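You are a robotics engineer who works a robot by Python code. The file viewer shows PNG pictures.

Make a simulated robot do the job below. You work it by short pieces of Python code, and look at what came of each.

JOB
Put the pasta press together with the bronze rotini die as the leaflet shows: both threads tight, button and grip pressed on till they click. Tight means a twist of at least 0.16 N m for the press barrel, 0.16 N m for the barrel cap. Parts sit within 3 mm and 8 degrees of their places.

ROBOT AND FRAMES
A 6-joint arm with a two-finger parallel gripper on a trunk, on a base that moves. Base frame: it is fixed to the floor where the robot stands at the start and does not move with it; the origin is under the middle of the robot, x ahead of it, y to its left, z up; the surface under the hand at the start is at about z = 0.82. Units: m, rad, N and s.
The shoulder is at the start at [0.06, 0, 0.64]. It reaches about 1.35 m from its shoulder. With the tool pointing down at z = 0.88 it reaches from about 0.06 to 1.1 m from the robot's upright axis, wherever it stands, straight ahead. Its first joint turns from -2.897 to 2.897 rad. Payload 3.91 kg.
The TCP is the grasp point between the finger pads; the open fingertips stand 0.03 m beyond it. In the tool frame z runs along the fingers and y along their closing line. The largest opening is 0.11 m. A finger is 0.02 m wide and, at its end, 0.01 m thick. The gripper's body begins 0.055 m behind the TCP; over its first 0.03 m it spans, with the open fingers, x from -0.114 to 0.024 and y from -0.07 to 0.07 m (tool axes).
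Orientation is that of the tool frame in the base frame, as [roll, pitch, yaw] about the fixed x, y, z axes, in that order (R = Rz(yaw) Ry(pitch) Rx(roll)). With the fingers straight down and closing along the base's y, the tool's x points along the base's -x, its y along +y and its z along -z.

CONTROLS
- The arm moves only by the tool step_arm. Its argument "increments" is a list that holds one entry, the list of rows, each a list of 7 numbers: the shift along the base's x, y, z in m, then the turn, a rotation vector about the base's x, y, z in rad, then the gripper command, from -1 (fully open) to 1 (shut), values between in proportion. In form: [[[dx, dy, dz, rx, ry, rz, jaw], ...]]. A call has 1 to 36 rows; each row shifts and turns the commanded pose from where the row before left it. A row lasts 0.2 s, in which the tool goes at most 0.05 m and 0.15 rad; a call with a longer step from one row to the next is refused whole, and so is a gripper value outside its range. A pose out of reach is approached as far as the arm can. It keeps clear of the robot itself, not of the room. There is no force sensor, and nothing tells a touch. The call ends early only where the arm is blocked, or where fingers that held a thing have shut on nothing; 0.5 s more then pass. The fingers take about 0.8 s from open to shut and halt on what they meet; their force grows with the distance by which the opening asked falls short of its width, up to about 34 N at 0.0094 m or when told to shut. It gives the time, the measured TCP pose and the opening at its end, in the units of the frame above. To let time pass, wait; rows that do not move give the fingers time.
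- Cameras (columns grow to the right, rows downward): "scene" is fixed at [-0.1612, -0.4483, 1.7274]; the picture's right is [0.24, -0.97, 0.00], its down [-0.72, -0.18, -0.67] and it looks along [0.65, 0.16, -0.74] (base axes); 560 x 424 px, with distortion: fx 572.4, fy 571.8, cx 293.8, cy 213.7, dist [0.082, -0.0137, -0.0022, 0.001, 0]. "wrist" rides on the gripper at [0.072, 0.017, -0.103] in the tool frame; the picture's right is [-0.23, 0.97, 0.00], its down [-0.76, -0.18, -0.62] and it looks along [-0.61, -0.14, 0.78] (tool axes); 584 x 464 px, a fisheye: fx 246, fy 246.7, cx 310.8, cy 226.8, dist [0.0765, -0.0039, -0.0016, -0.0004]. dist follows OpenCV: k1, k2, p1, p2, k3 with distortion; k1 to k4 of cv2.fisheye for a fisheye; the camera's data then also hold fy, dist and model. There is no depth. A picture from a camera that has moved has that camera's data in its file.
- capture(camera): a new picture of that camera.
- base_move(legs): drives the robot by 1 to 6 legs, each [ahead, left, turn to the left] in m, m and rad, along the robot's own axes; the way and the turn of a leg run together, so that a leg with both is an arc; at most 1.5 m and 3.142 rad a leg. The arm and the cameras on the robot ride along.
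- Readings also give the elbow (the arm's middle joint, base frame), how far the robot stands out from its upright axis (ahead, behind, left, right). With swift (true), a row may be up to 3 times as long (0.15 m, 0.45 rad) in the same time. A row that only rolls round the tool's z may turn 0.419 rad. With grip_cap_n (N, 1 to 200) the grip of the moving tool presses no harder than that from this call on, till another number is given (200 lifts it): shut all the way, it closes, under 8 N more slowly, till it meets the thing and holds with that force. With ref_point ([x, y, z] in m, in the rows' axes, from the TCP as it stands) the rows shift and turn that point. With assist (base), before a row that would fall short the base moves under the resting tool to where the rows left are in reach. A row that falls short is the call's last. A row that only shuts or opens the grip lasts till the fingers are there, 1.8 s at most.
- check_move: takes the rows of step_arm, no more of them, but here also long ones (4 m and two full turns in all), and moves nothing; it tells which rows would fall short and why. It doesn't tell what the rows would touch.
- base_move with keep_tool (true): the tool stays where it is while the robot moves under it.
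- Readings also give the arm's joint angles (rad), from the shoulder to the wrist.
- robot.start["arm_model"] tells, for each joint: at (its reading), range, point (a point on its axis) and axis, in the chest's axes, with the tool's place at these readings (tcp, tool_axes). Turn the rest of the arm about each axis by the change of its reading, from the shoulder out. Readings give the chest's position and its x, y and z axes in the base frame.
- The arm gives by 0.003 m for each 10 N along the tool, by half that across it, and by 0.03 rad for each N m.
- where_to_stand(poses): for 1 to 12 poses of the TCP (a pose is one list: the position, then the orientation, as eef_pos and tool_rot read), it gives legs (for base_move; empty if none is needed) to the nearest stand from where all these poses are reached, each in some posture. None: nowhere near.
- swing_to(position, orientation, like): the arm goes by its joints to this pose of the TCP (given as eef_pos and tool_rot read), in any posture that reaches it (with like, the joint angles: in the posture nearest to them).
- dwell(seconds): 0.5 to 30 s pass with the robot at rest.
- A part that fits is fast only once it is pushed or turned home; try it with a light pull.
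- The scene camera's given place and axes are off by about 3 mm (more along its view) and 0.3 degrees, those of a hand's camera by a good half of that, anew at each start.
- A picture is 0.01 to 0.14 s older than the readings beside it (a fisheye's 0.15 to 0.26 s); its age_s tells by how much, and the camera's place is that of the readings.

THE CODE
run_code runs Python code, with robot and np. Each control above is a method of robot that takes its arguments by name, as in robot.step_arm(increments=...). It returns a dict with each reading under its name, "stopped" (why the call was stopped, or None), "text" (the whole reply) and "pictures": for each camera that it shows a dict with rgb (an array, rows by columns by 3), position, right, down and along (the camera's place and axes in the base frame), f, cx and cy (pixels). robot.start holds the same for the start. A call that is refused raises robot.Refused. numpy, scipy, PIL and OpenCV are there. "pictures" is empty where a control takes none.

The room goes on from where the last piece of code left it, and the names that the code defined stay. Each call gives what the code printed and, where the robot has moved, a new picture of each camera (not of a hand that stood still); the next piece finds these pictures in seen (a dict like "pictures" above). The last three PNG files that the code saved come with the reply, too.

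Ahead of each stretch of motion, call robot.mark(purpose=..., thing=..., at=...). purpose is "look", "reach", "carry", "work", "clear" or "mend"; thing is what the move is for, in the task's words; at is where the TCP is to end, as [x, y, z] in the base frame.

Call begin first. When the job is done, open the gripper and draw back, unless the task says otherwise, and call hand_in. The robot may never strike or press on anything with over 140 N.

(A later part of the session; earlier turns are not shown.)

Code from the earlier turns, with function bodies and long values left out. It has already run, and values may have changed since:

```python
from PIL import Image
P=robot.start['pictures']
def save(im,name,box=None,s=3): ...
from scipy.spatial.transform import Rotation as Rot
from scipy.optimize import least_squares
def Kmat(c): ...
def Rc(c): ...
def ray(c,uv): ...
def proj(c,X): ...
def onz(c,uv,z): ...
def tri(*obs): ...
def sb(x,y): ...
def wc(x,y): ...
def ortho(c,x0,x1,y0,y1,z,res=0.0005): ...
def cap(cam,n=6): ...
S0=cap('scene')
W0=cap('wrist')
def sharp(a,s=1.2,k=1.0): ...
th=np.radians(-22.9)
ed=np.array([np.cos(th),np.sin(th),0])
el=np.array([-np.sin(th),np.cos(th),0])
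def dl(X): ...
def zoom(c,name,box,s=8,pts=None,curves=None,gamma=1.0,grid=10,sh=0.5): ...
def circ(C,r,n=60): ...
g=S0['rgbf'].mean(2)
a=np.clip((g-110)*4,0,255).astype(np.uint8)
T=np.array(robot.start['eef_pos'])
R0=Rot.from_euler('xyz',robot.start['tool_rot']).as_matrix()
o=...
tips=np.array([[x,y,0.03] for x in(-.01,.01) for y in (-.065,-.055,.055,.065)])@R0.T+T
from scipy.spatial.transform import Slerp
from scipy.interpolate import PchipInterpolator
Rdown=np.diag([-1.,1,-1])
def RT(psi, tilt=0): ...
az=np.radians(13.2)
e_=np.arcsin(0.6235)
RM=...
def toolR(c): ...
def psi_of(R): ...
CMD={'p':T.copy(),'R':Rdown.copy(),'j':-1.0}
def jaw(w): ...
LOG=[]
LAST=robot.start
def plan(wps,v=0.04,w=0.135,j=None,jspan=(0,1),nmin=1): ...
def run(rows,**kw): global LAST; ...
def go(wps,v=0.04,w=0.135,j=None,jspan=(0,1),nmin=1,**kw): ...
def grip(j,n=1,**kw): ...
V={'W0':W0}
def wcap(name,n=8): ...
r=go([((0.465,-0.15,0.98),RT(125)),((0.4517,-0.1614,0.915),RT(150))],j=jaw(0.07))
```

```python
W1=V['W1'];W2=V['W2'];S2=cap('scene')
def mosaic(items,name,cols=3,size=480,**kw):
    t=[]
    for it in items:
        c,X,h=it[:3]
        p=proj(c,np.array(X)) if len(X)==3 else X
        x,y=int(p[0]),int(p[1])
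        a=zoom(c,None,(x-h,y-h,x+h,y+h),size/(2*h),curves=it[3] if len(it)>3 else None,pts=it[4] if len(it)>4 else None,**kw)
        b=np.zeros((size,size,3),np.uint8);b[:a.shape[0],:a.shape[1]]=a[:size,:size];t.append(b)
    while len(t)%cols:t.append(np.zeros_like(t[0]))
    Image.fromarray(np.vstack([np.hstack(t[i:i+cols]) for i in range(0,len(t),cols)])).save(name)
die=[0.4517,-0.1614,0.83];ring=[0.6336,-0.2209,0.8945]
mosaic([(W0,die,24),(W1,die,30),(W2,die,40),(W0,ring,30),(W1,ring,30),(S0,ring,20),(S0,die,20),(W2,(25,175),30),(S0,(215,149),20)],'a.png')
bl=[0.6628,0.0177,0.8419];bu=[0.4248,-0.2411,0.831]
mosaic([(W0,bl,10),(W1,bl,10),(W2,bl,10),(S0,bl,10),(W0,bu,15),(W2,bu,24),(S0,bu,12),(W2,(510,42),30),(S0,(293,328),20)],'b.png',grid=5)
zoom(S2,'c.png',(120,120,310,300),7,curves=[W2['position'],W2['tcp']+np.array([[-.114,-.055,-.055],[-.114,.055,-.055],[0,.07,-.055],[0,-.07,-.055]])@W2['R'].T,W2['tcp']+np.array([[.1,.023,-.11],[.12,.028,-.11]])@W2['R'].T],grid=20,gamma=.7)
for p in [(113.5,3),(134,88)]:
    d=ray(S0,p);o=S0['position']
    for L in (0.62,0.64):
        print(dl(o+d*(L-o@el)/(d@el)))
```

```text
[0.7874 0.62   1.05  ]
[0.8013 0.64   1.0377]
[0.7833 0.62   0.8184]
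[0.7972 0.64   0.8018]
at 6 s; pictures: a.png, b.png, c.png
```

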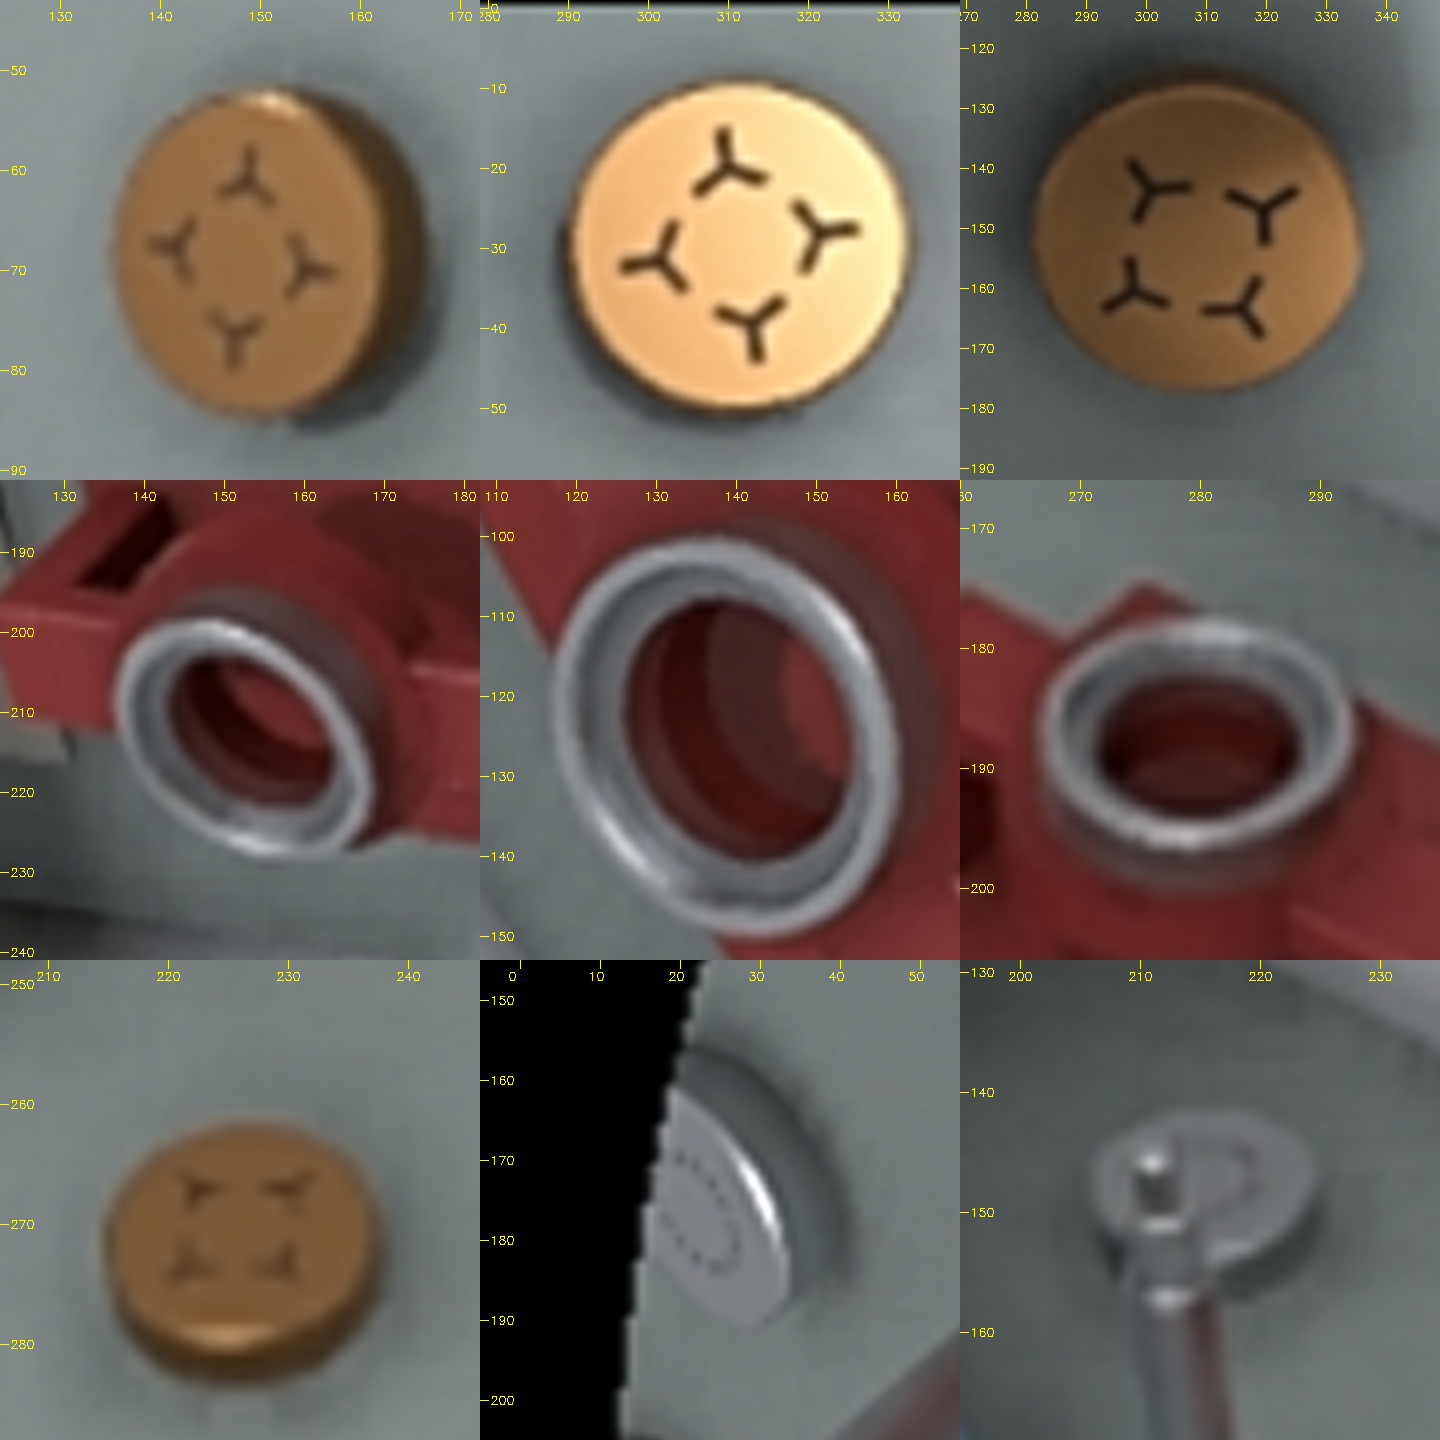

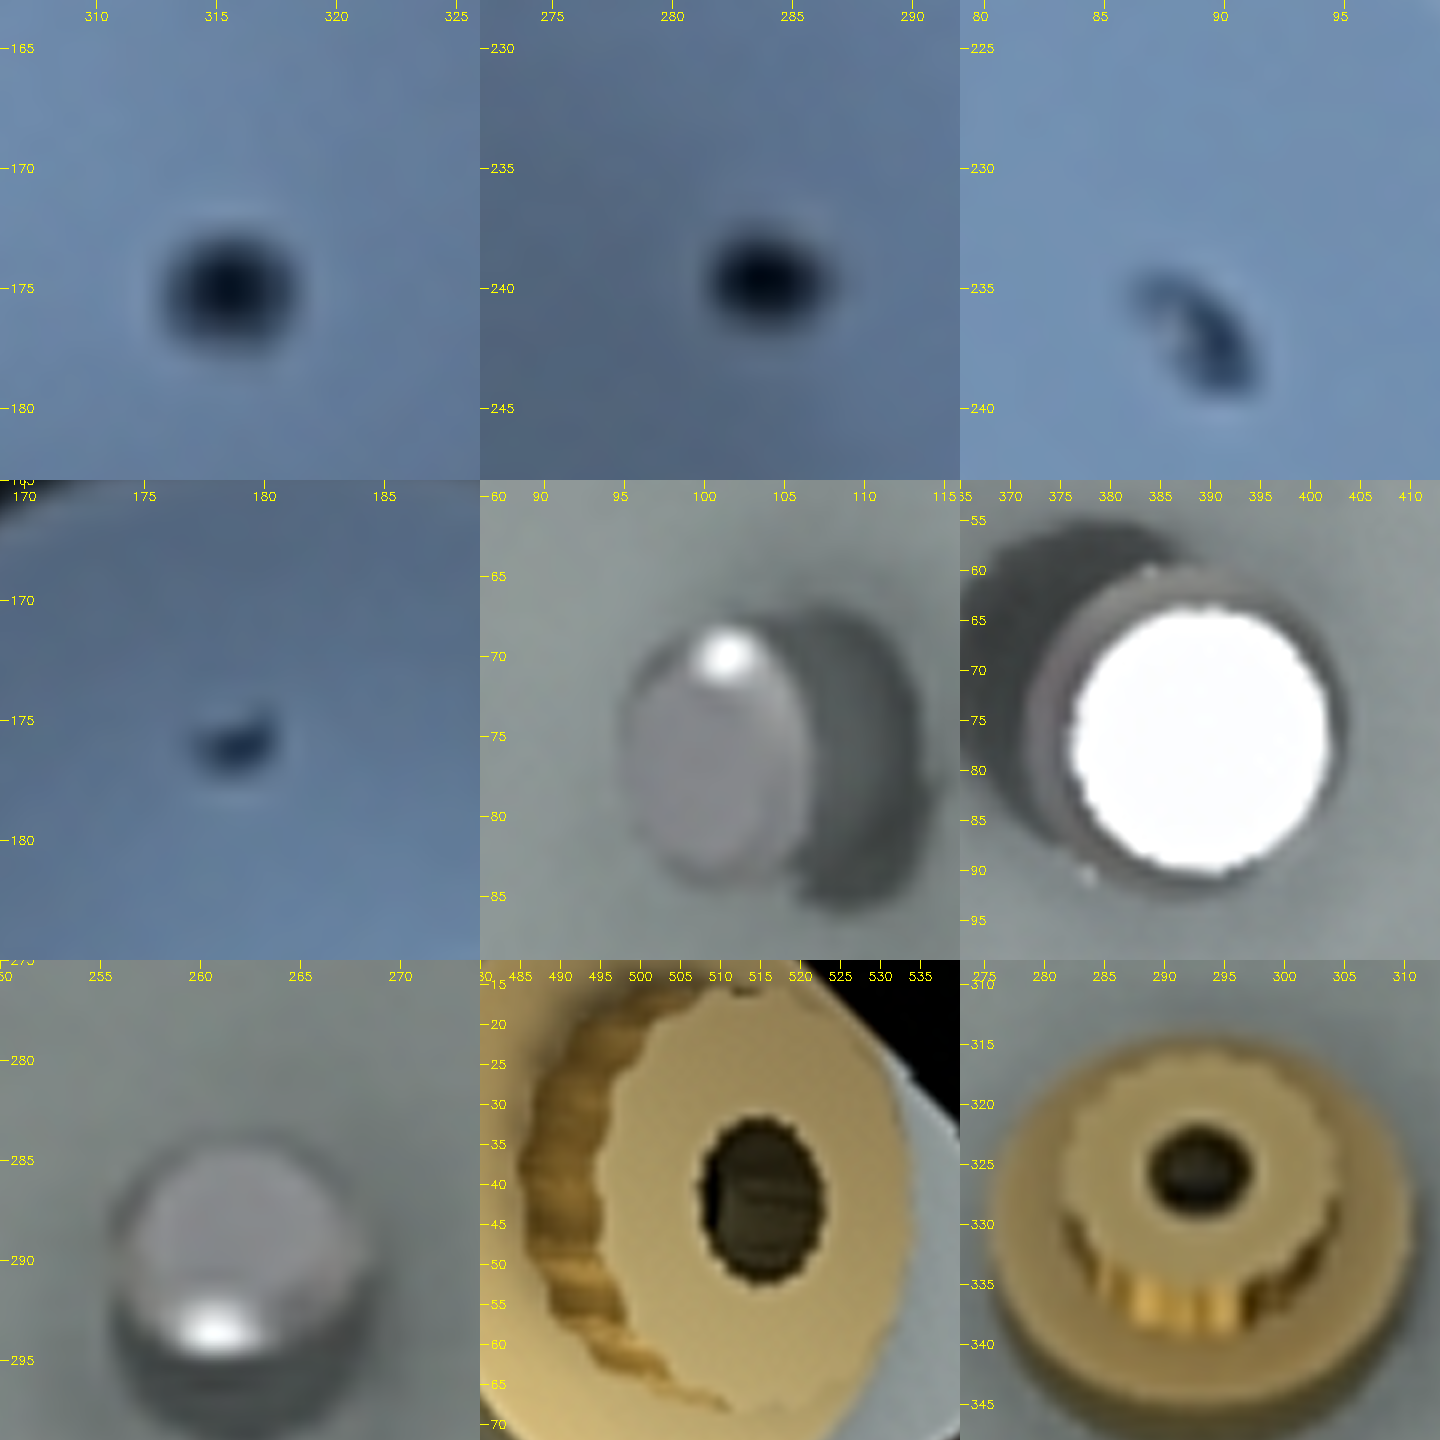

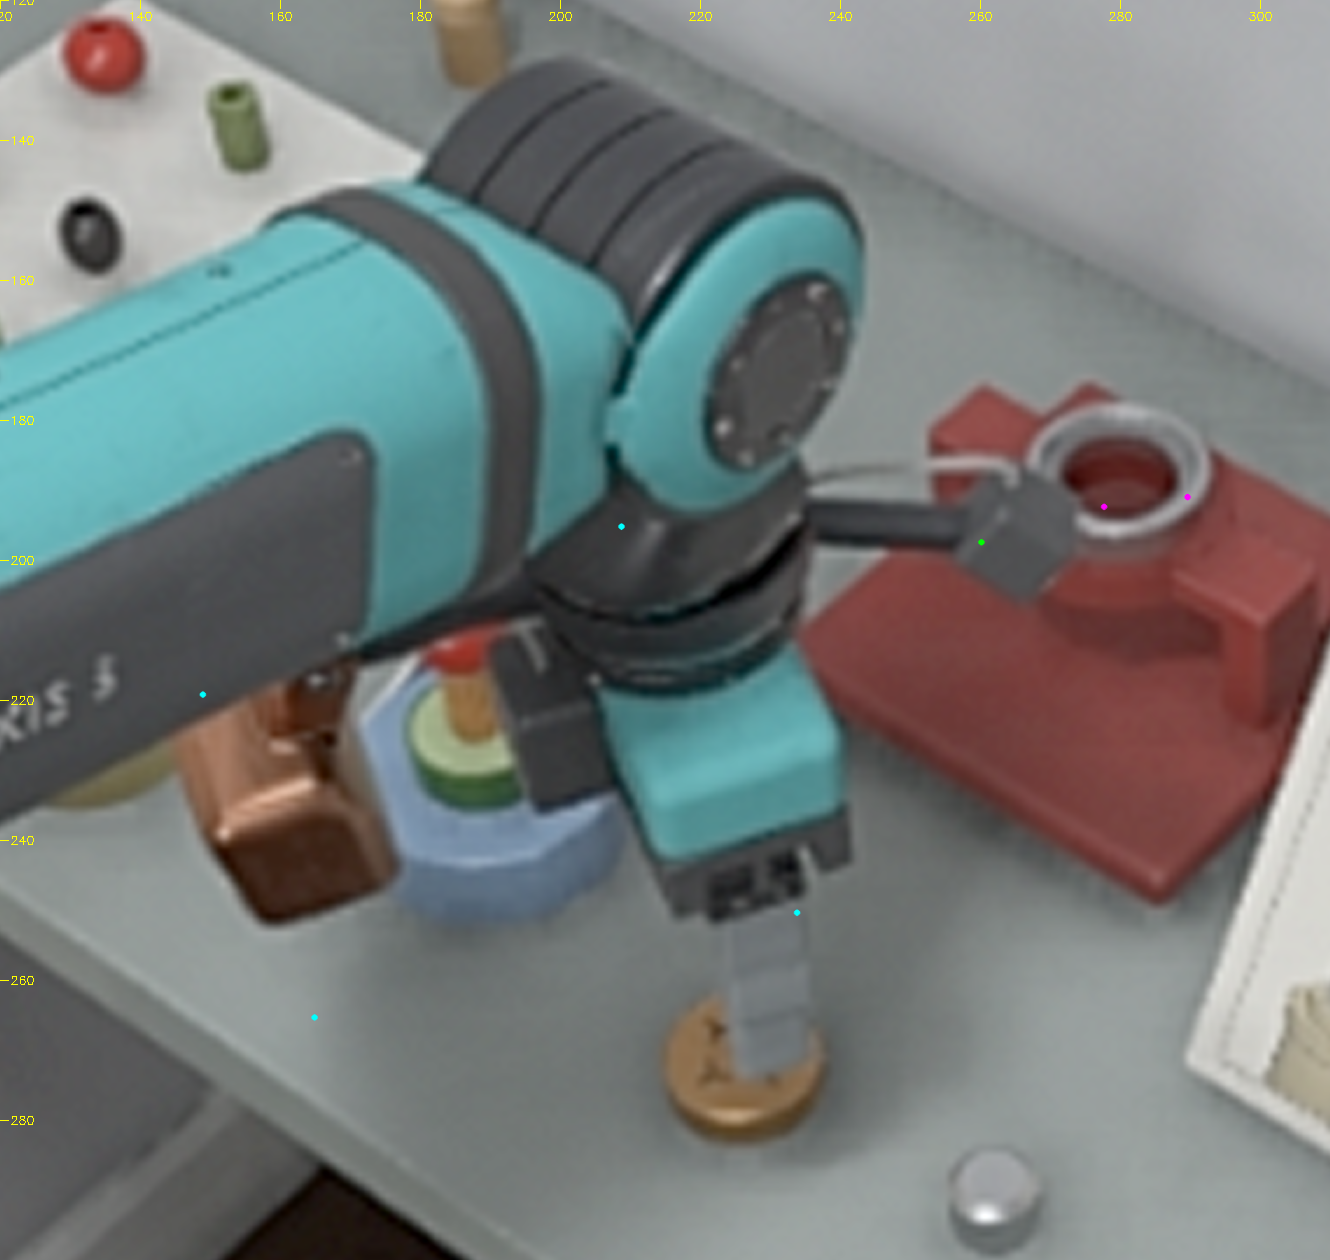

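```python
from scipy.ndimage import map_coordinates
V['S0']=S0
OBS=[] # (view, name, uv, sigma)
PT={}
Y={'W0':[(148.8,61.3),(141.6,67.7),(147.5,76.7),(154.5,69.9)],'W1':[(309.9,20.25),(321.5,28.1),(313.1,39.6),(301.5,31.75)],'W2':[(300.5,143.5),(319.5,146.7),(316.2,163.5),(298,160.8)],'S0':[(222.5,267.2),(230.25,266.9),(229.6,273.4),(221.6,273.7)]}
ref=onz(W2,Y['W2'],0.83)
for i in range(4):PT['y%d'%i]=ref[i]
for k,v in Y.items():
    X=onz(V[k],v,0.83);X+=ref.mean(0)-X.mean(0)
    for x,uv in zip(X,v): OBS.append((k,'y%d'%np.argmin(np.linalg.norm(ref-x,axis=1)),uv,0.3))
def addpt(n,d,s=0.25):
    for k,uv in d.items():OBS.append((k,n,uv,s))
    if n not in PT: PT[n]=tri(*[(V[k],uv) for k,uv in d.items()])[0]
addpt('blue',{'W0':(315.55,175.15),'W1':(283.95,239.65),'W2':(88.9,237.0),'S0':(178.7,175.7)})
addpt('button',{'W0':(99.8,77.0),'W2':(389.0,77.0),'S0':(261.6,288.4)},0.3)
addpt('caphole',{'W2':(515.2,42.1),'S0':(292.9,325.6)})
CIR={};COBS=[]  # circles name->[x,y,z,r]; (view,name,pts,sigma)
TOBS=[] # tool-fixed known points (view, Xtool, uv, sigma)
CAL={'w':np.zeros(9),'s':np.zeros(9)};DV={}
def cc(k,cal=None,dv=None):
    c=V[k] if isinstance(k,str) else k
    cal=cal or CAL;dv=DV if dv is None else dv
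    o=dict(c);R=Rc(c);p=np.array(c['position'],float)
    if c['model']=='fisheye':
        x=cal['w'];Rt=c['R'];t=c['tcp']
        p=p+Rt@x[:3];R=Rt@Rot.from_rotvec(x[3:6]).as_matrix()@Rt.T@R
        if isinstance(k,str) and k in dv:
            Q=Rot.from_rotvec(dv[k][3:]).as_matrix();p=t+Q@(p-t)+dv[k][:3];R=Q@R;o['R']=Q@Rt;o['tcp']=t+dv[k][:3]
    else:
        x=cal['s'];p=p+R@x[:3];R=R@Rot.from_rotvec(x[3:6]).as_matrix()
    o.update(position=p,right=R[:,0],down=R[:,1],along=R[:,2],f=c['f']*(1+x[6]),fy=c['fy']*(1+x[6]),cx=c['cx']+x[7],cy=c['cy']+x[8])
    return o
def cres(c,C,pts):
    X=onz(c,pts,C[2]);d=X-C[:3];d/=np.linalg.norm(d,axis=1)[:,None]
    tg=np.c_[-d[:,1],d[:,0],0*d[:,0]]
    q=proj(c,C[:3]+d*C[3]);t=proj(c,C[:3]+d*C[3]+tg*1e-4)-q;t/=np.linalg.norm(t,axis=1)[:,None]
    return (pts-q)[:,0]*t[:,1]-(pts-q)[:,1]*t[:,0]
SW=np.array([.0015]*3+[.003]*3+[.003,.7,.7]);SS=np.array([.003,.003,.006]+[.005]*3+[.003,.7,.7]);SV=np.array([.0003]*3+[.0012]*3)
def BA(verbose=True):
    vs=sorted({o[0] for o in OBS+COBS+TOBS});wv=[k for k in vs if V[k]['model']=='fisheye']
    pn=list(PT);cn=[n for n in CIR if any(o[1]==n for o in COBS)]
    x0=np.r_[CAL['w']/SW,CAL['s']/SS,np.ravel([DV.get(k,np.zeros(6))/SV for k in wv]),np.ravel([PT[n] for n in pn])*1e3,np.ravel([CIR[n] for n in cn])*1e3]
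    nb=18+6*len(wv)
    def un(x):
        return {'w':x[:9]*SW,'s':x[9:18]*SS},{k:x[18+6*i:24+6*i]*SV for i,k in enumerate(wv)},{n:x[nb+3*i:nb+3*i+3]/1e3 for i,n in enumerate(pn)},{n:x[nb+3*len(pn)+4*i:][:4]/1e3 for i,n in enumerate(cn)}
    def fv(k,x):
        cal,dv,pt,ci=un(x);c=cc(k,cal,dv);r=[]
        ob=[o for o in OBS if o[0]==k]
        if ob:r.append(((proj(c,np.array([pt[o[1]] for o in ob]))-[o[2] for o in ob])/np.array([o[3] for o in ob])[:,None]).ravel())
        for o in COBS:
            if o[0]==k:r.append(cres(c,ci[o[1]],o[2])/o[3]*np.sqrt(min(1,5/len(o[2]))))
        ob=[o for o in TOBS if o[0]==k]
        if ob:r.append(((proj(c,np.array([o[1] for o in ob])@c['R'].T+c['tcp'])-[o[2] for o in ob])/np.array([o[3] for o in ob])[:,None]).ravel())
        return np.concatenate(r)
    def idx(k):
        I=list(range(9))+list(range(18+6*wv.index(k),24+6*wv.index(k))) if k in wv else list(range(9,18))
        for n in {o[1] for o in OBS if o[0]==k}:I+=[nb+3*pn.index(n)+j for j in range(3)]
        for n in {o[1] for o in COBS if o[0]==k}:I+=[nb+3*len(pn)+4*cn.index(n)+j for j in range(4)]
        return I
    x=x0.copy()
    for it in range(5):
        H=np.diag(np.r_[np.ones(nb),np.full(len(x)-nb,1e-4)]);g=np.r_[x[:nb],np.zeros(len(x)-nb)];rs={}
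        for k in vs:
            r=fv(k,x);I=idx(k);J=np.zeros((len(r),len(I)))
            for j,i in enumerate(I):
                y=x.copy();y[i]+=1e-3;J[:,j]=(fv(k,y)-r)/1e-3
            w=1/np.maximum(1,np.abs(r)/2) if it>1 else np.ones(len(r))
            H[np.ix_(I,I)]+=J.T@(J*w[:,None]);g[I]+=J.T@(r*w);rs[k]=r
        x-=np.linalg.solve(H,g)
    cal,dv,pt,ci=un(x);CAL.update(cal);DV.update(dv);PT.update(pt);CIR.update(ci)
    sc,sd,sp,si=un(np.sqrt(np.diag(np.linalg.inv(H))))
    print('rms',{k:round(float(np.sqrt(np.mean(r**2))),2) for k,r in rs.items()})
    print('wrist',np.round(cal['w']*1e3,2),'+-',np.round(sc['w']*1e3,2));print('scene',np.round(cal['s']*1e3,2))
    if verbose:
        for k in wv:print(k,np.round(dv[k]*1e3,2))
        for n in pn:print(n,pt[n],np.round(sp[n]*1e3,2))
    for n in cn:print(n,ci[n],np.round(si[n]*1e3,2))
BA()
def edges(k,C,sign=0,rng=2.5,arc=None,n=72,ch=None,thr=4):
    # edge points near projected circle C; sign +1: brighter outside. arc (deg) relative to the direction away from the camera
    c=cc(k);C=np.array(C);a0=np.arctan2(*(C[:3]-c['position'])[1::-1])
    t=a0+(np.linspace(0,2*np.pi,n,endpoint=False) if arc is None else np.concatenate([np.radians(np.arange(a,b+.1,360/n)) for a,b in np.reshape(arc,(-1,2))]))
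    d=np.c_[np.cos(t),np.sin(t),0*t];tg=np.c_[-d[:,1],d[:,0],0*t]
    q=proj(c,C[:3]+d*C[3]);tt=proj(c,C[:3]+d*C[3]+tg*1e-4)-q;tt/=np.linalg.norm(tt,axis=1)[:,None]
    nn=np.c_[tt[:,1],-tt[:,0]];nn*=np.sign(((proj(c,C[:3]+d*(C[3]+1e-4))-q)*nn).sum(1))[:,None]
    s=np.arange(-rng-.5,rng+.51,.1);pp=q[:,None]+nn[:,None]*s[None,:,None]
    im=c['rgbf'];pr=np.stack([map_coordinates(im[...,i],[pp[...,1],pp[...,0]],order=3) for i in range(3)],-1)
    g=pr[:,10:]-pr[:,:-10];s=s[5:-5]
    g=np.linalg.norm(g,axis=2)/1.73 if sign==0 else sign*(g@np.array(ch if ch is not None else [1/3]*3))
    i=g.argmax(1);ok=(i>0)&(i<len(s)-1)&(g.max(1)>thr)
    return (q+nn*s[i][:,None])[ok]
def fitc(k,pts,C,fix='z'):
    c=cc(k);C=np.array(C,float);I={'z':[0,1,3],'r':[0,1,2],'zr':[0,1]}[fix]
    def f(x):
        D=C.copy();D[I]=x;return cres(c,D,pts)
    r=least_squares(f,C[I],loss='soft_l1',f_scale=0.2,x_scale=1e-3);C[I]=r.x
    return C,round(float(np.median(np.abs(r.fun))),2),len(pts)
die=np.mean([PT['y%d'%i] for i in range(4)],0);print('die',die)
ring=tri((cc('W0'),(152.3,213.2)),(cc('W1'),(138.7,125)),(cc('S0'),(279.8,187)));print(ring);ring=ring[0]
it=[]
for k,h in (('W0',24),('W1',30),('W2',40)): it.append((cc(k),die,h,[circ(die,.022),circ(die-[0,0,.012],.022)]))
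for k,h in (('W0',30),('W1',32),('S0',20)): it.append((cc(k),ring,h,[circ(ring,.026),circ(ring-[0,0,.006],.0185)]))
mosaic(it,'a.png')
```

```text
rms {'S0': 0.37, 'W0': 0.41, 'W1': 0.44, 'W2': 0.25}
wrist [ -0.5   -0.2   -0.08   0.61  -0.14   1.78  -0.66 399.74 527.15] +- [  0.9    0.72   1.48   2.22   2.55   2.4    2.59 592.16 613.68]
scene [-0.58 -1.91  8.58  2.61  0.24 -1.07  2.42 31.1  76.8 ]
W0 [-0.21  0.31 -0.19  1.66  0.39 -1.13]
W1 [ 0.58 -0.29  0.01 -0.85 -1.77  1.19]
W2 [-0.4  -0.03  0.18  0.11  0.35 -0.32]
y0 [ 0.4617 -0.1661  0.8343] [0.6  0.47 2.04]
y1 [ 0.4471 -0.1695  0.8339] [0.65 0.48 2.04]
y2 [ 0.4436 -0.1554  0.8337] [0.66 0.49 2.02]
y3 [ 0.458  -0.1519  0.8342] [0.61 0.47 2.02]
blue [0.661  0.0163 0.8477] [0.64 0.69 2.03]
button [ 0.4263 -0.2394  0.8382] [0.82 0.66 2.12]
caphole [ 0.359  -0.3163  0.846 ] [1.14 1.02 1.95]
die [ 0.4526 -0.1607  0.834 ]
(array([ 0.633 , -0.2196,  0.8982]), [array([0.1, 0.5]), array([-0. , -0.4]), array([-0.2,  0.2])])
at 6 s; pictures: a.png
```

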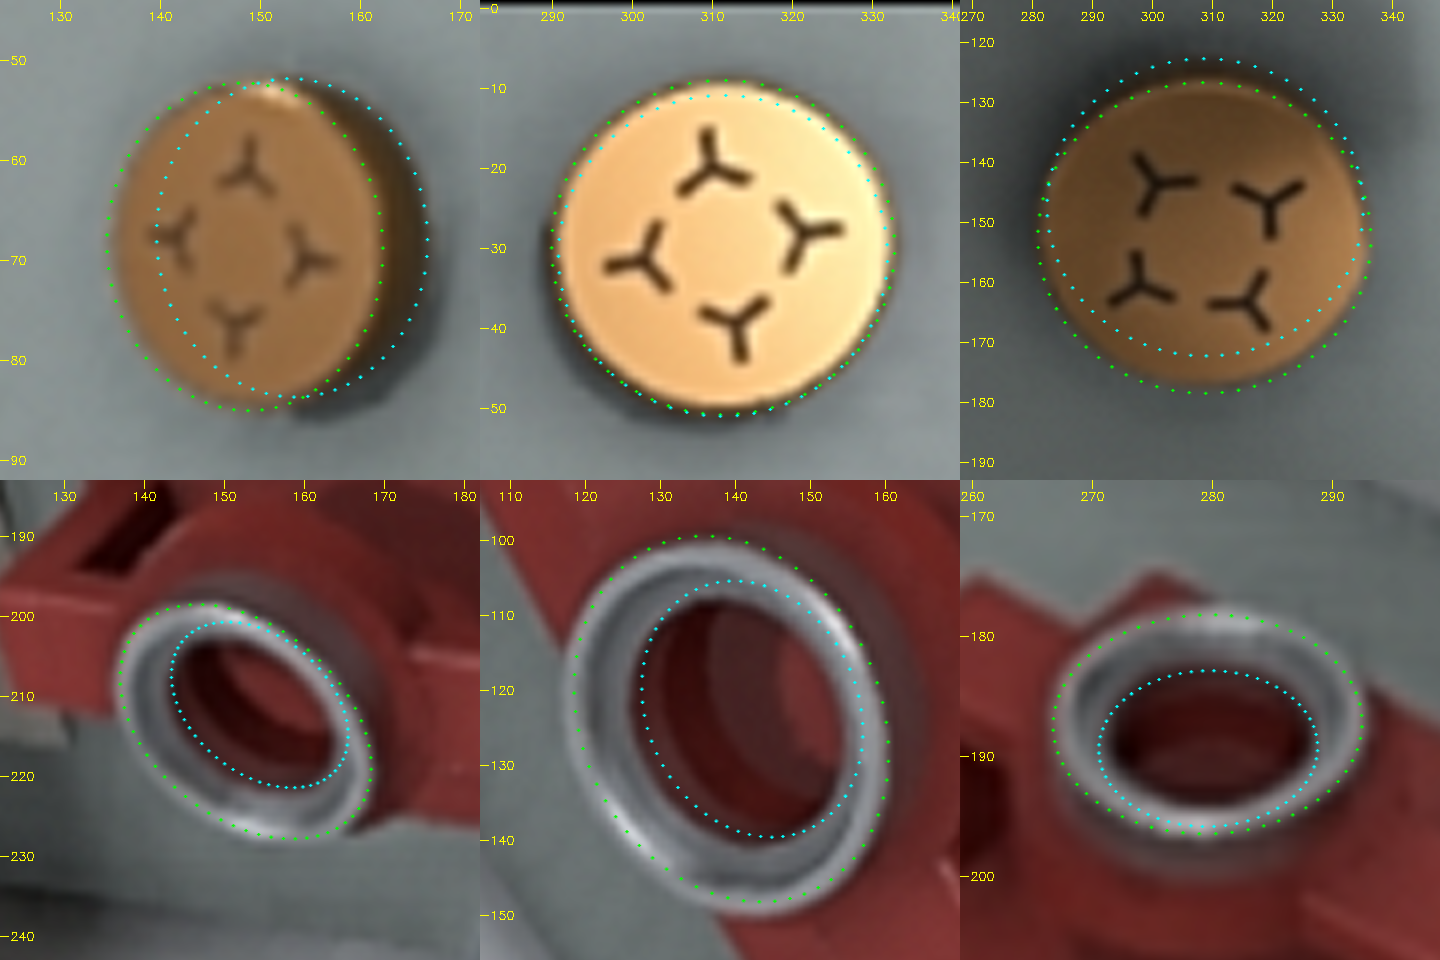

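```python
def tips(c,op=None):
    o=(op or c['open'])/2
    return np.array([[x,y,0.03] for y in (-o,o) for x in(.01,-.01)])@c['R'].T+c['tcp']
W0['open']=0.1103
it=[]
for s_ in (0,2):
  for k in ('W0','W1','W2'):
    c=cc(k);t=tips(c);it.append((c,t[s_:s_+2].mean(0),20,[t]))
S2['position']=S0['position'];V['S2']=S2
t=tips(cc('W0'));it+=[(cc('S0'),t[:2].mean(0),10,[t]),(cc('S0'),t[2:].mean(0),10,[t])]
t=tips(cc('W2'));it+=[(cc('S2'),t[2:].mean(0),10,[t])]
mosaic(it,'a.png',grid=5,gamma=.8)
def addc(n,k,C=None,s=0.25,**kw):
    global COBS
    if C is not None and n not in CIR: CIR[n]=np.array(C,float)
    p=edges(k,CIR[n] if C is None else C,**kw)
    D=fitc(k,p,CIR[n]);p=p[np.abs(cres(cc(k),D[0],p))<0.6]
    COBS=[o for o in COBS if not(o[0]==k and o[1]==n)]+[(k,n,p,s)];print(n,k,D);return p
it=[]
for k,h in (('W0',30),('W1',32),('S0',20)):
    p=addc('ring',k,np.r_[ring,.0255],sign=-1,rng=1.8,ch=[0,.5,.5]);it.append((cc(k),ring,h,None,p))
for k,h in (('W0',36),('W1',36),('W2',42)):
    it.append((cc(k),PT['blue'],h,[circ(PT['blue'],.039),circ([*PT['blue'][:2],.822],.039)]))
pd=tri((cc('W0'),(251,175)),(cc('W2'),(97,166)),(cc('S0'),(217.7,193)));print(pd);pd=pd[0]
for k,h in (('W0',24),('W1',24),('W2',30)):
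    it.append((cc(k),pd,h,[circ(pd,.0215),circ([*pd[:2],.822],.0215)]))
mosaic(it,'b.png')
```

```text
ring W0 (array([ 0.6334, -0.2208,  0.8982,  0.0268]), 0.12, 72)
ring W1 (array([ 0.6342, -0.2195,  0.8982,  0.0264]), 0.18, 53)
ring S0 (array([ 0.6342, -0.2194,  0.8982,  0.0267]), 0.12, 72)
(array([ 0.6449, -0.0776,  0.8333]), [array([0.1, 0.3]), array([0.2, 0.6]), array([0.3, 0.2])])
at 6 s; pictures: a.png, b.png
```

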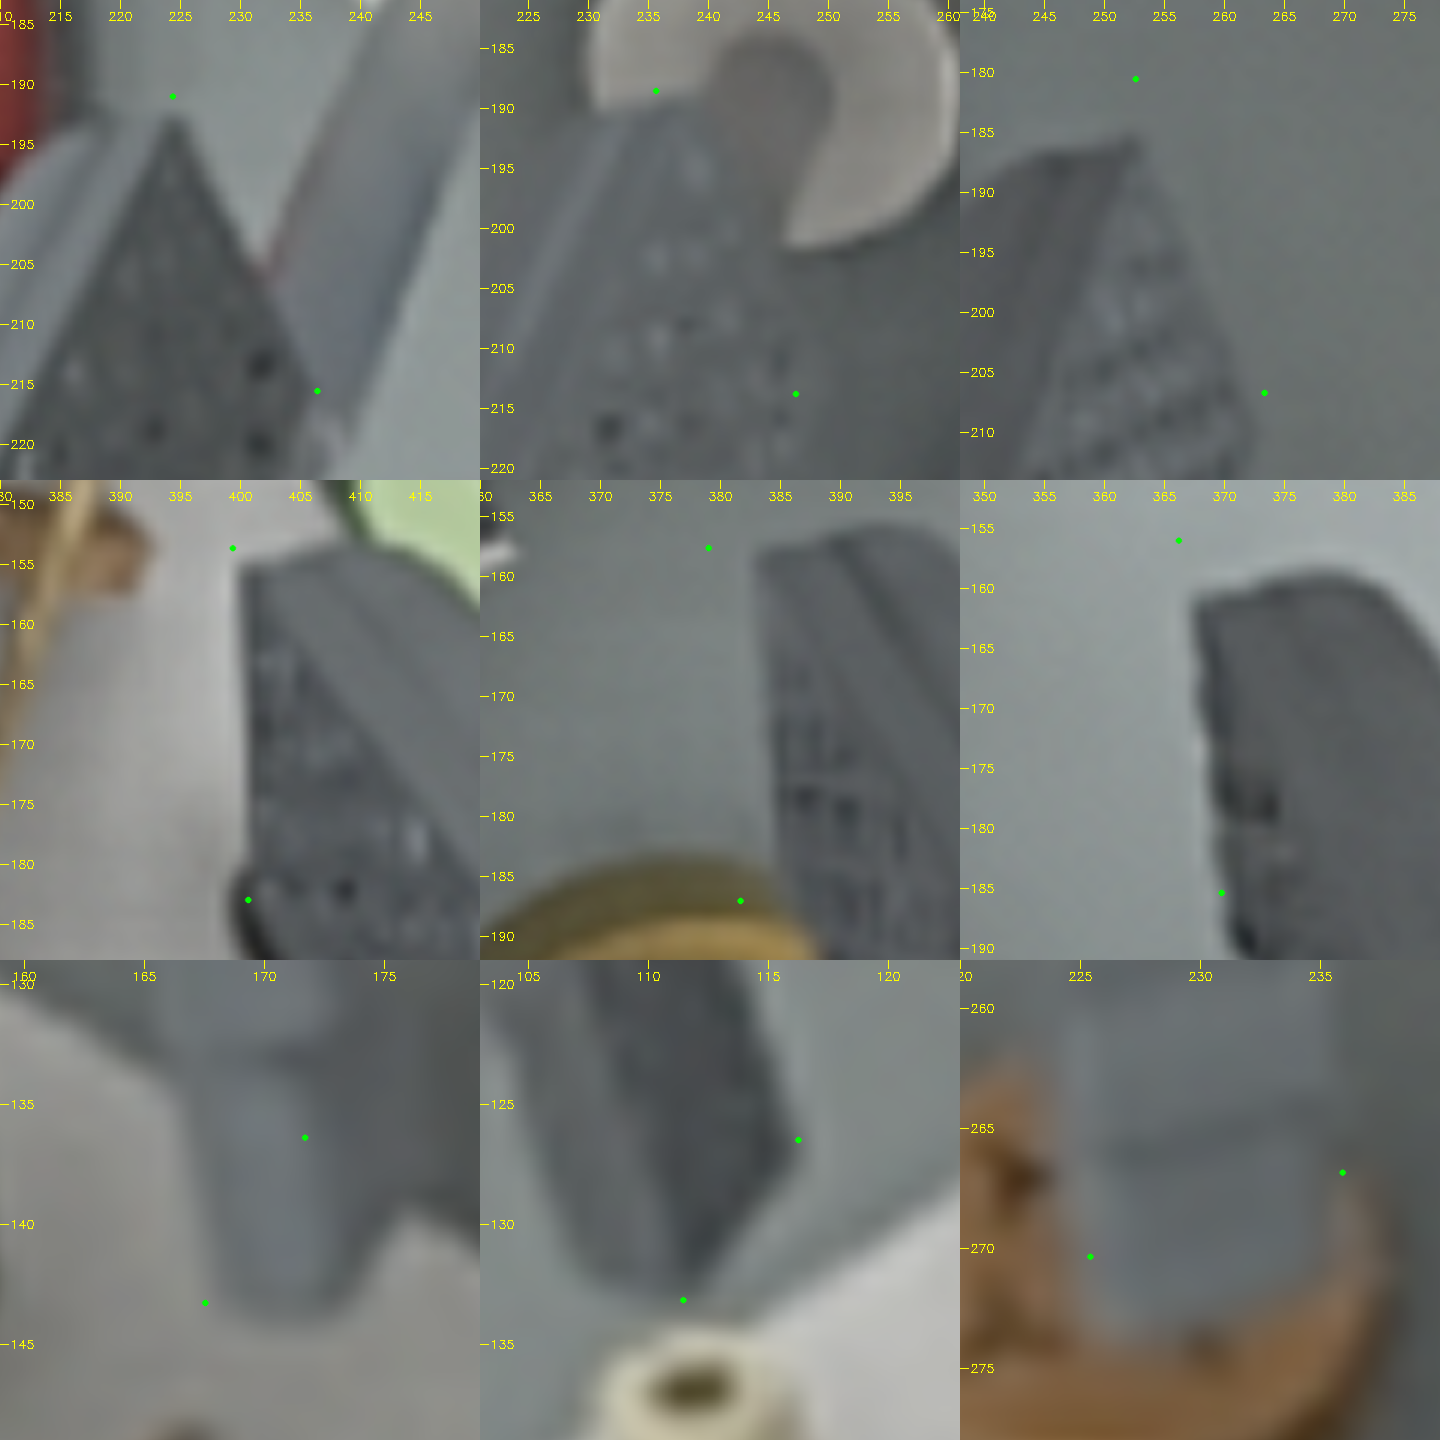

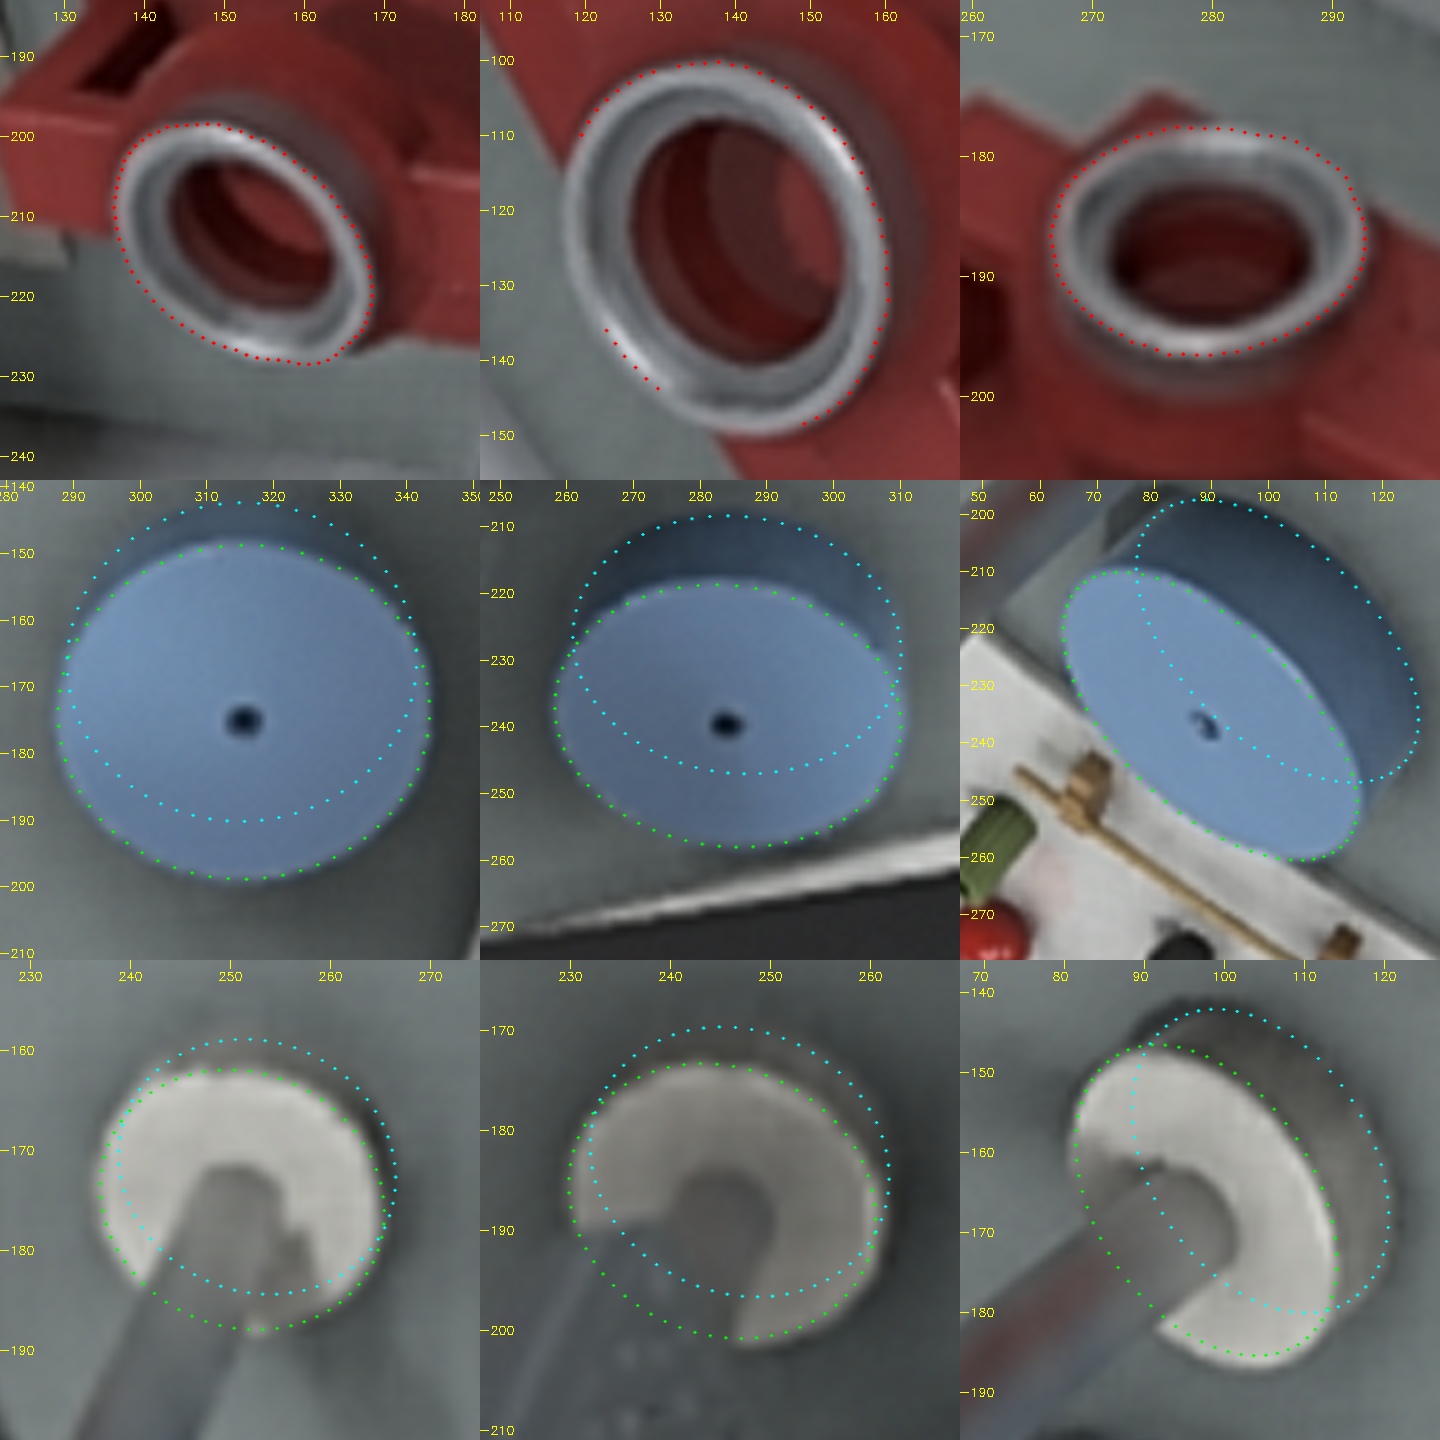

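```python
for k in ('W0','W1','W2'):
    c=V[k];cp=c.get('cp',T);cR=c.get('cR',Rdown)
    print(k,'cam-in-tool(read)',c['R'].T@(c['position']-c['tcp']),'cmd',cR.T@(c['position']-cp),'base diff',c['position']-cp-cR@[.072,.017,-.103],'eef-cmd',c['tcp']-cp,Rot.from_matrix(c['R']@cR.T).as_rotvec())
for l in LOG:print(l['cam'],l['p'])
for i in range(3):
    c=robot.capture(camera='wrist')['pictures']['wrist'];print(c['position'],c['right'],c['along'])
print(W1['position'],W2['position'],seen['wrist']['position'],P['wrist']['position'],W0['position'])
AM=robot.start['arm_model']
def fk(r):
    q=np.array(r['joint angles'])-AM['at'];p=np.array(AM['tcp']);R=np.array(AM['tool_axes']).T
    for i in range(6,-1,-1):
        Q=Rot.from_rotvec(np.array(AM['axis'][i])*q[i]).as_matrix();o=np.array(AM['point'][i]);p=o+Q@(p-o);R=Q@R
    C=np.array(r['chest axes']).T
    return r['chest position']+C@p,Rot.from_matrix(C@R@CMD['R'].T).as_rotvec()
print(fk(robot.start),fk(LAST));print(LAST['text'])
print(robot.check_move(increments=[[[0,0,-0.01,0,0,0,CMD['j']]]]))
```

```text
W0 cam-in-tool(read) [ 0.0721  0.0169 -0.103 ] cmd [ 0.0721  0.0167 -0.103 ] base diff [-0.0001 -0.0003 -0.    ] eef-cmd [0. 0. 0.] [ 0.0019 -0.0001  0.0005]
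W1 cam-in-tool(read) [ 0.0718  0.0189 -0.1017] cmd [ 0.072   0.0183 -0.1031] base diff [-0.0012  0.0006  0.0001] eef-cmd [ 0.     -0.0004  0.0012] [0.0005 0.0035 0.0013]
W2 cam-in-tool(read) [ 0.0701  0.0165 -0.1036] cmd [ 0.0709  0.0175 -0.1038] base diff [-0.0011  0.0006  0.0008] eef-cmd [-0.0002 -0.0015  0.    ] [-0.0029 -0.0014  0.0002]
[ 0.4701 -0.1401  1.1231] [ 0.52   -0.0854  1.0212]
[ 0.4805 -0.2285  1.0188] [ 0.4515 -0.1629  0.915 ]
[ 0.4805 -0.2285  1.0188] [-0.9142 -0.4053 -0.0001] [-0.2517  0.5676 -0.7838]
[ 0.4805 -0.2285  1.0188] [-0.9142 -0.4053 -0.0001] [-0.2517  0.5676 -0.7838]
[ 0.4805 -0.2285  1.0188] [-0.9142 -0.4053 -0.0001] [-0.2517  0.5676 -0.7838]
[ 0.4701 -0.1401  1.1231] [ 0.4805 -0.2285  1.0188] [ 0.4805 -0.2285  1.0188] [0.5086 0.0452 1.1588] [0.5086 0.0452 1.1588]
(array([0.578 , 0.0288, 1.0571]), array([ 0.0017, -0.0009, -2.2162])) (array([ 0.4475, -0.1626,  0.9161]), array([-0.0007, -0.0031, -0.0012]))
time: 6.2
eef_pos: [0.4515, -0.1629, 0.915]
tool_rot: [3.141, -0.002, -0.924]
opening: 0.07
joint angles: [0.394, -0.279, 0.0, 2.121, 0.0, 1.297, -2.611]
elbow: [-0.0497, 0.0448, 1.2224]
joints allow a turn about the tool's z of: [5.585, -0.349]
robot x, y, heading: [-0.0013, -0.0011, 0.001]
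stands out: [0.512, 0.305, 0.305, 0.305]
chest position: [0.0603, -0.0006, 0.6396]
chest axes: [[1.0, 0.0, -0.0016], [0.0, 1.0, 0.0003], [0.0016, -0.0003, 1.0]]
{'stopped': None, 'text': 'every row is in reach', 'every row is in reach': '', 'pictures': {}}
at 6 s; pictures: scene, wrist
```

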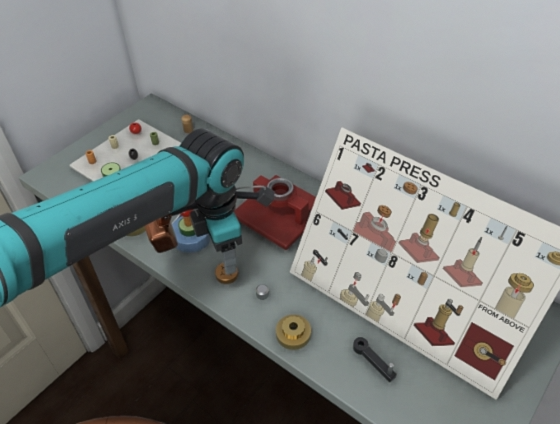

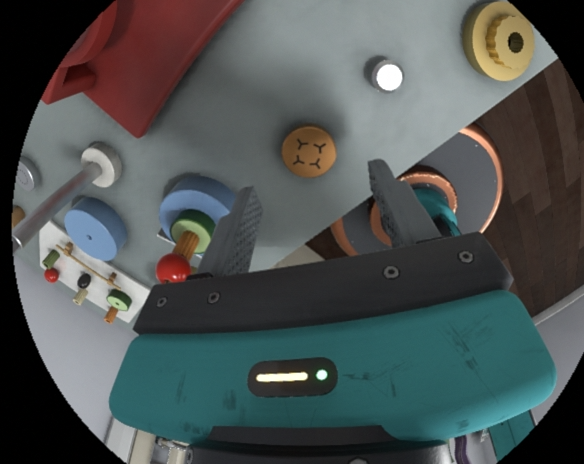

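```python
MP=np.array([.072,.017,-.103])
def rebase(c):
    if 'raw' not in c: c['raw']=dict(position=c['position'].copy(),R=c['R'].copy(),tcp=c['tcp'].copy())
    c['tcp']=c['cp'].copy();c['R']=c['cR'].copy();R=c['R']@RM
    c.update(position=c['tcp']+c['R']@MP,right=R[:,0],down=R[:,1],along=R[:,2]);return c
W0['cp']=T.copy();W0['cR']=Rdown.copy()
for k in ('W0','W1','W2'):rebase(V[k])
def wcap(name,n=8):
    c=cap('wrist',n);c['tcp']=np.array(LAST['eef_pos']);c['R']=toolR(c);c['cp']=CMD['p'].copy();c['cR']=CMD['R'].copy();c['open']=LAST['opening'];c['trot']=LAST['tool_rot'];V[name]=rebase(c);return c
SV=np.array([.0006]*3+[.002]*3);DV.clear()
TOBS[:]=[('W0',[.0093,-.05515,.03],(224.6,191.7),.8),('W0',[-.0093,-.05515,.03],(236.9,215.3),.8),('W0',[.0093,.05515,.03],(399.8,154.9),.8),('W1',[.0093,.0445,.03],(382.7,157.9),.8),('W1',[-.0093,.0445,.03],(384.9,186.5),1.2),('W2',[.0093,-.035,.03],(252.6,185.2),.8),('W2',[-.0093,-.035,.03],(263,210),1.),('W2',[.0093,.035,.03],(367.1,160.8),.8)]
BA(False)
for k in ('W0','W1','W2','S0'):
    addc('bluetop',k,np.r_[PT['blue'],.0395],sign=-1,rng=1.8,ch=[0,.3,.7])
    addc('die',k,np.r_[np.mean([PT['y%d'%i] for i in range(4)],0),.0215],rng=1.5,sign=-1,ch=[1,0,0])
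BA()
for k in ('W0','W1','W2'):
    c=V[k];print(k,(c['raw']['tcp']-c['cp'])*1e3,(c['raw']['position']-c['raw']['R']@MP-c['cp'])*1e3,Rot.from_matrix(c['raw']['R']@c['cR'].T).as_rotvec()*1e3)
for o in TOBS:
    c=cc(o[0]);print(o[1],proj(c,c['R']@o[1]+c['tcp'])-o[2])
def fitz(k,p,C):
    c=cc(k);r=least_squares(lambda x:cres(c,np.r_[C[:2],x[0],C[3]],p),[C[2]],loss='soft_l1',f_scale=.2,x_scale=1e-3);return r.x[0]
for k in ('W1','W2','S0'):
    C=CIR['bluetop'].copy();C[2]=.821;p=edges(k,C,arc=(120,240),rng=2);print(k,'table',fitz(k,p,C))
for k in ('W0','W2','S0'):
    C=CIR['die'].copy();C[2]=.822;p=edges(k,C,arc=(130,230),rng=2,sign=1,ch=[0,0,1]);print(k,'die bottom',fitz(k,p,C))
ring=CIR['ring'][:3];it=[]
for k,h in (('W0',22),('W1',28),('S0',16)): it.append((cc(k),ring,h,[circ(ring,.0227),circ(ring-[0,0,.006],.0227),circ(ring-[0,0,.006],.0195),circ(ring-[0,0,.010],.0265)]))
for k,h in (('W0',22),('W1',28),('S0',16)): it.append((cc(k),ring,h))
mosaic(it,'a.png')
```

```text
rms {'S0': 0.24, 'W0': 0.34, 'W1': 0.42, 'W2': 0.35}
wrist [  -0.19   -0.88    0.54   -0.57   -0.31    1.33   -0.99 -184.67  316.6 ] +- [  0.51   0.46   0.61   2.23   2.35   2.15   2.46 600.95 598.84]
scene [-0.41 -1.82  8.66  2.9   0.52 -2.54  2.52 21.15 99.47]
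ring [ 0.6345 -0.2197  0.8984  0.0264] [0.7  0.67 1.13 0.14]
bluetop W0 (array([0.6624, 0.0167, 0.8462, 0.0397]), 0.14, 72)
die W0 (array([ 0.454 , -0.1593,  0.8328,  0.0207]), 0.16, 56)
bluetop W1 (array([0.6622, 0.0164, 0.8462, 0.0399]), 0.19, 72)
die W1 (array([ 0.4536, -0.1612,  0.8328,  0.0211]), 0.1, 72)
bluetop W2 (array([0.6618, 0.0156, 0.8462, 0.0396]), 0.23, 65)
die W2 (array([ 0.4542, -0.1619,  0.8328,  0.0213]), 0.16, 72)
bluetop S0 (array([0.6622, 0.0162, 0.8462, 0.0399]), 0.09, 72)
die S0 (array([ 0.4512, -0.162 ,  0.8328,  0.0204]), 0.2, 60)
rms {'S0': 0.38, 'W0': 0.34, 'W1': 0.29, 'W2': 0.4}
wrist [ -0.66  -0.76   0.7    0.19   0.44   0.68  -2.26  -7.98 578.02] +- [  0.47   0.44   0.6    2.14   2.22   2.1    2.35 590.58 582.51]
scene [ -1.07  -2.72   9.76   2.53   0.99  -4.29   2.91 -17.7   94.13]
W0 [ 0.43  0.44 -0.02  1.67 -0.41  0.7 ]
W1 [-0.03 -0.06 -0.23 -0.74 -0.41  1.05]
W2 [-0.53 -0.45  0.25  0.16 -0.29 -1.75]
y0 [ 0.4627 -0.1667  0.8337] [0.53 0.52 1.13]
y1 [ 0.4481 -0.1701  0.8334] [0.55 0.53 1.13]
y2 [ 0.4446 -0.156   0.8331] [0.55 0.53 1.11]
y3 [ 0.459  -0.1525  0.8336] [0.53 0.52 1.11]
blue [0.6624 0.0164 0.8462] [0.81 0.72 1.25]
button [ 0.4275 -0.2398  0.8381] [0.67 0.63 1.2 ]
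caphole [ 0.3604 -0.3165  0.8456] [0.92 0.89 1.06]
ring [ 0.6344 -0.2197  0.899   0.0264] [0.67 0.65 1.08 0.14]
bluetop [0.6626 0.0164 0.8454 0.0398] [0.77 0.69 1.19 0.17]
die [ 0.4536 -0.1615  0.8311  0.0212] [0.52 0.5  1.05 0.1 ]
W0 [0. 0. 0.] [-0.085  -0.073  -0.0267] [ 1.8572 -0.0648  0.4948]
W1 [ 0.  -0.4  1.2] [-1.6216  0.6864 -0.0459] [0.4698 3.5477 1.2722]
W2 [-0.2 -1.5  0. ] [-0.9465  0.272   0.5616] [-2.9242 -1.3729  0.2369]
[0.0093, -0.05515, 0.03] [-0.0877  0.5296]
[-0.0093, -0.05515, 0.03] [-1.1687 -0.1474]
[0.0093, 0.05515, 0.03] [0.05   0.2138]
[0.0093, 0.0445, 0.03] [-0.3059  0.2308]
[-0.0093, 0.0445, 0.03] [-0.3161 -1.1097]
[0.0093, -0.035, 0.03] [ 0.5586 -0.0748]
[-0.0093, -0.035, 0.03] [ 0.1173 -0.7373]
[0.0093, 0.035, 0.03] [-0.5111  0.1928]
W1 table 0.8187620428938802
W2 table 0.8191598869321826
S0 table 0.819043605800663
W0 die bottom 0.8187496026306831
W2 die bottom 0.8189589281546499
S0 die bottom 0.819928095826906
at 6 s; pictures: a.png
```

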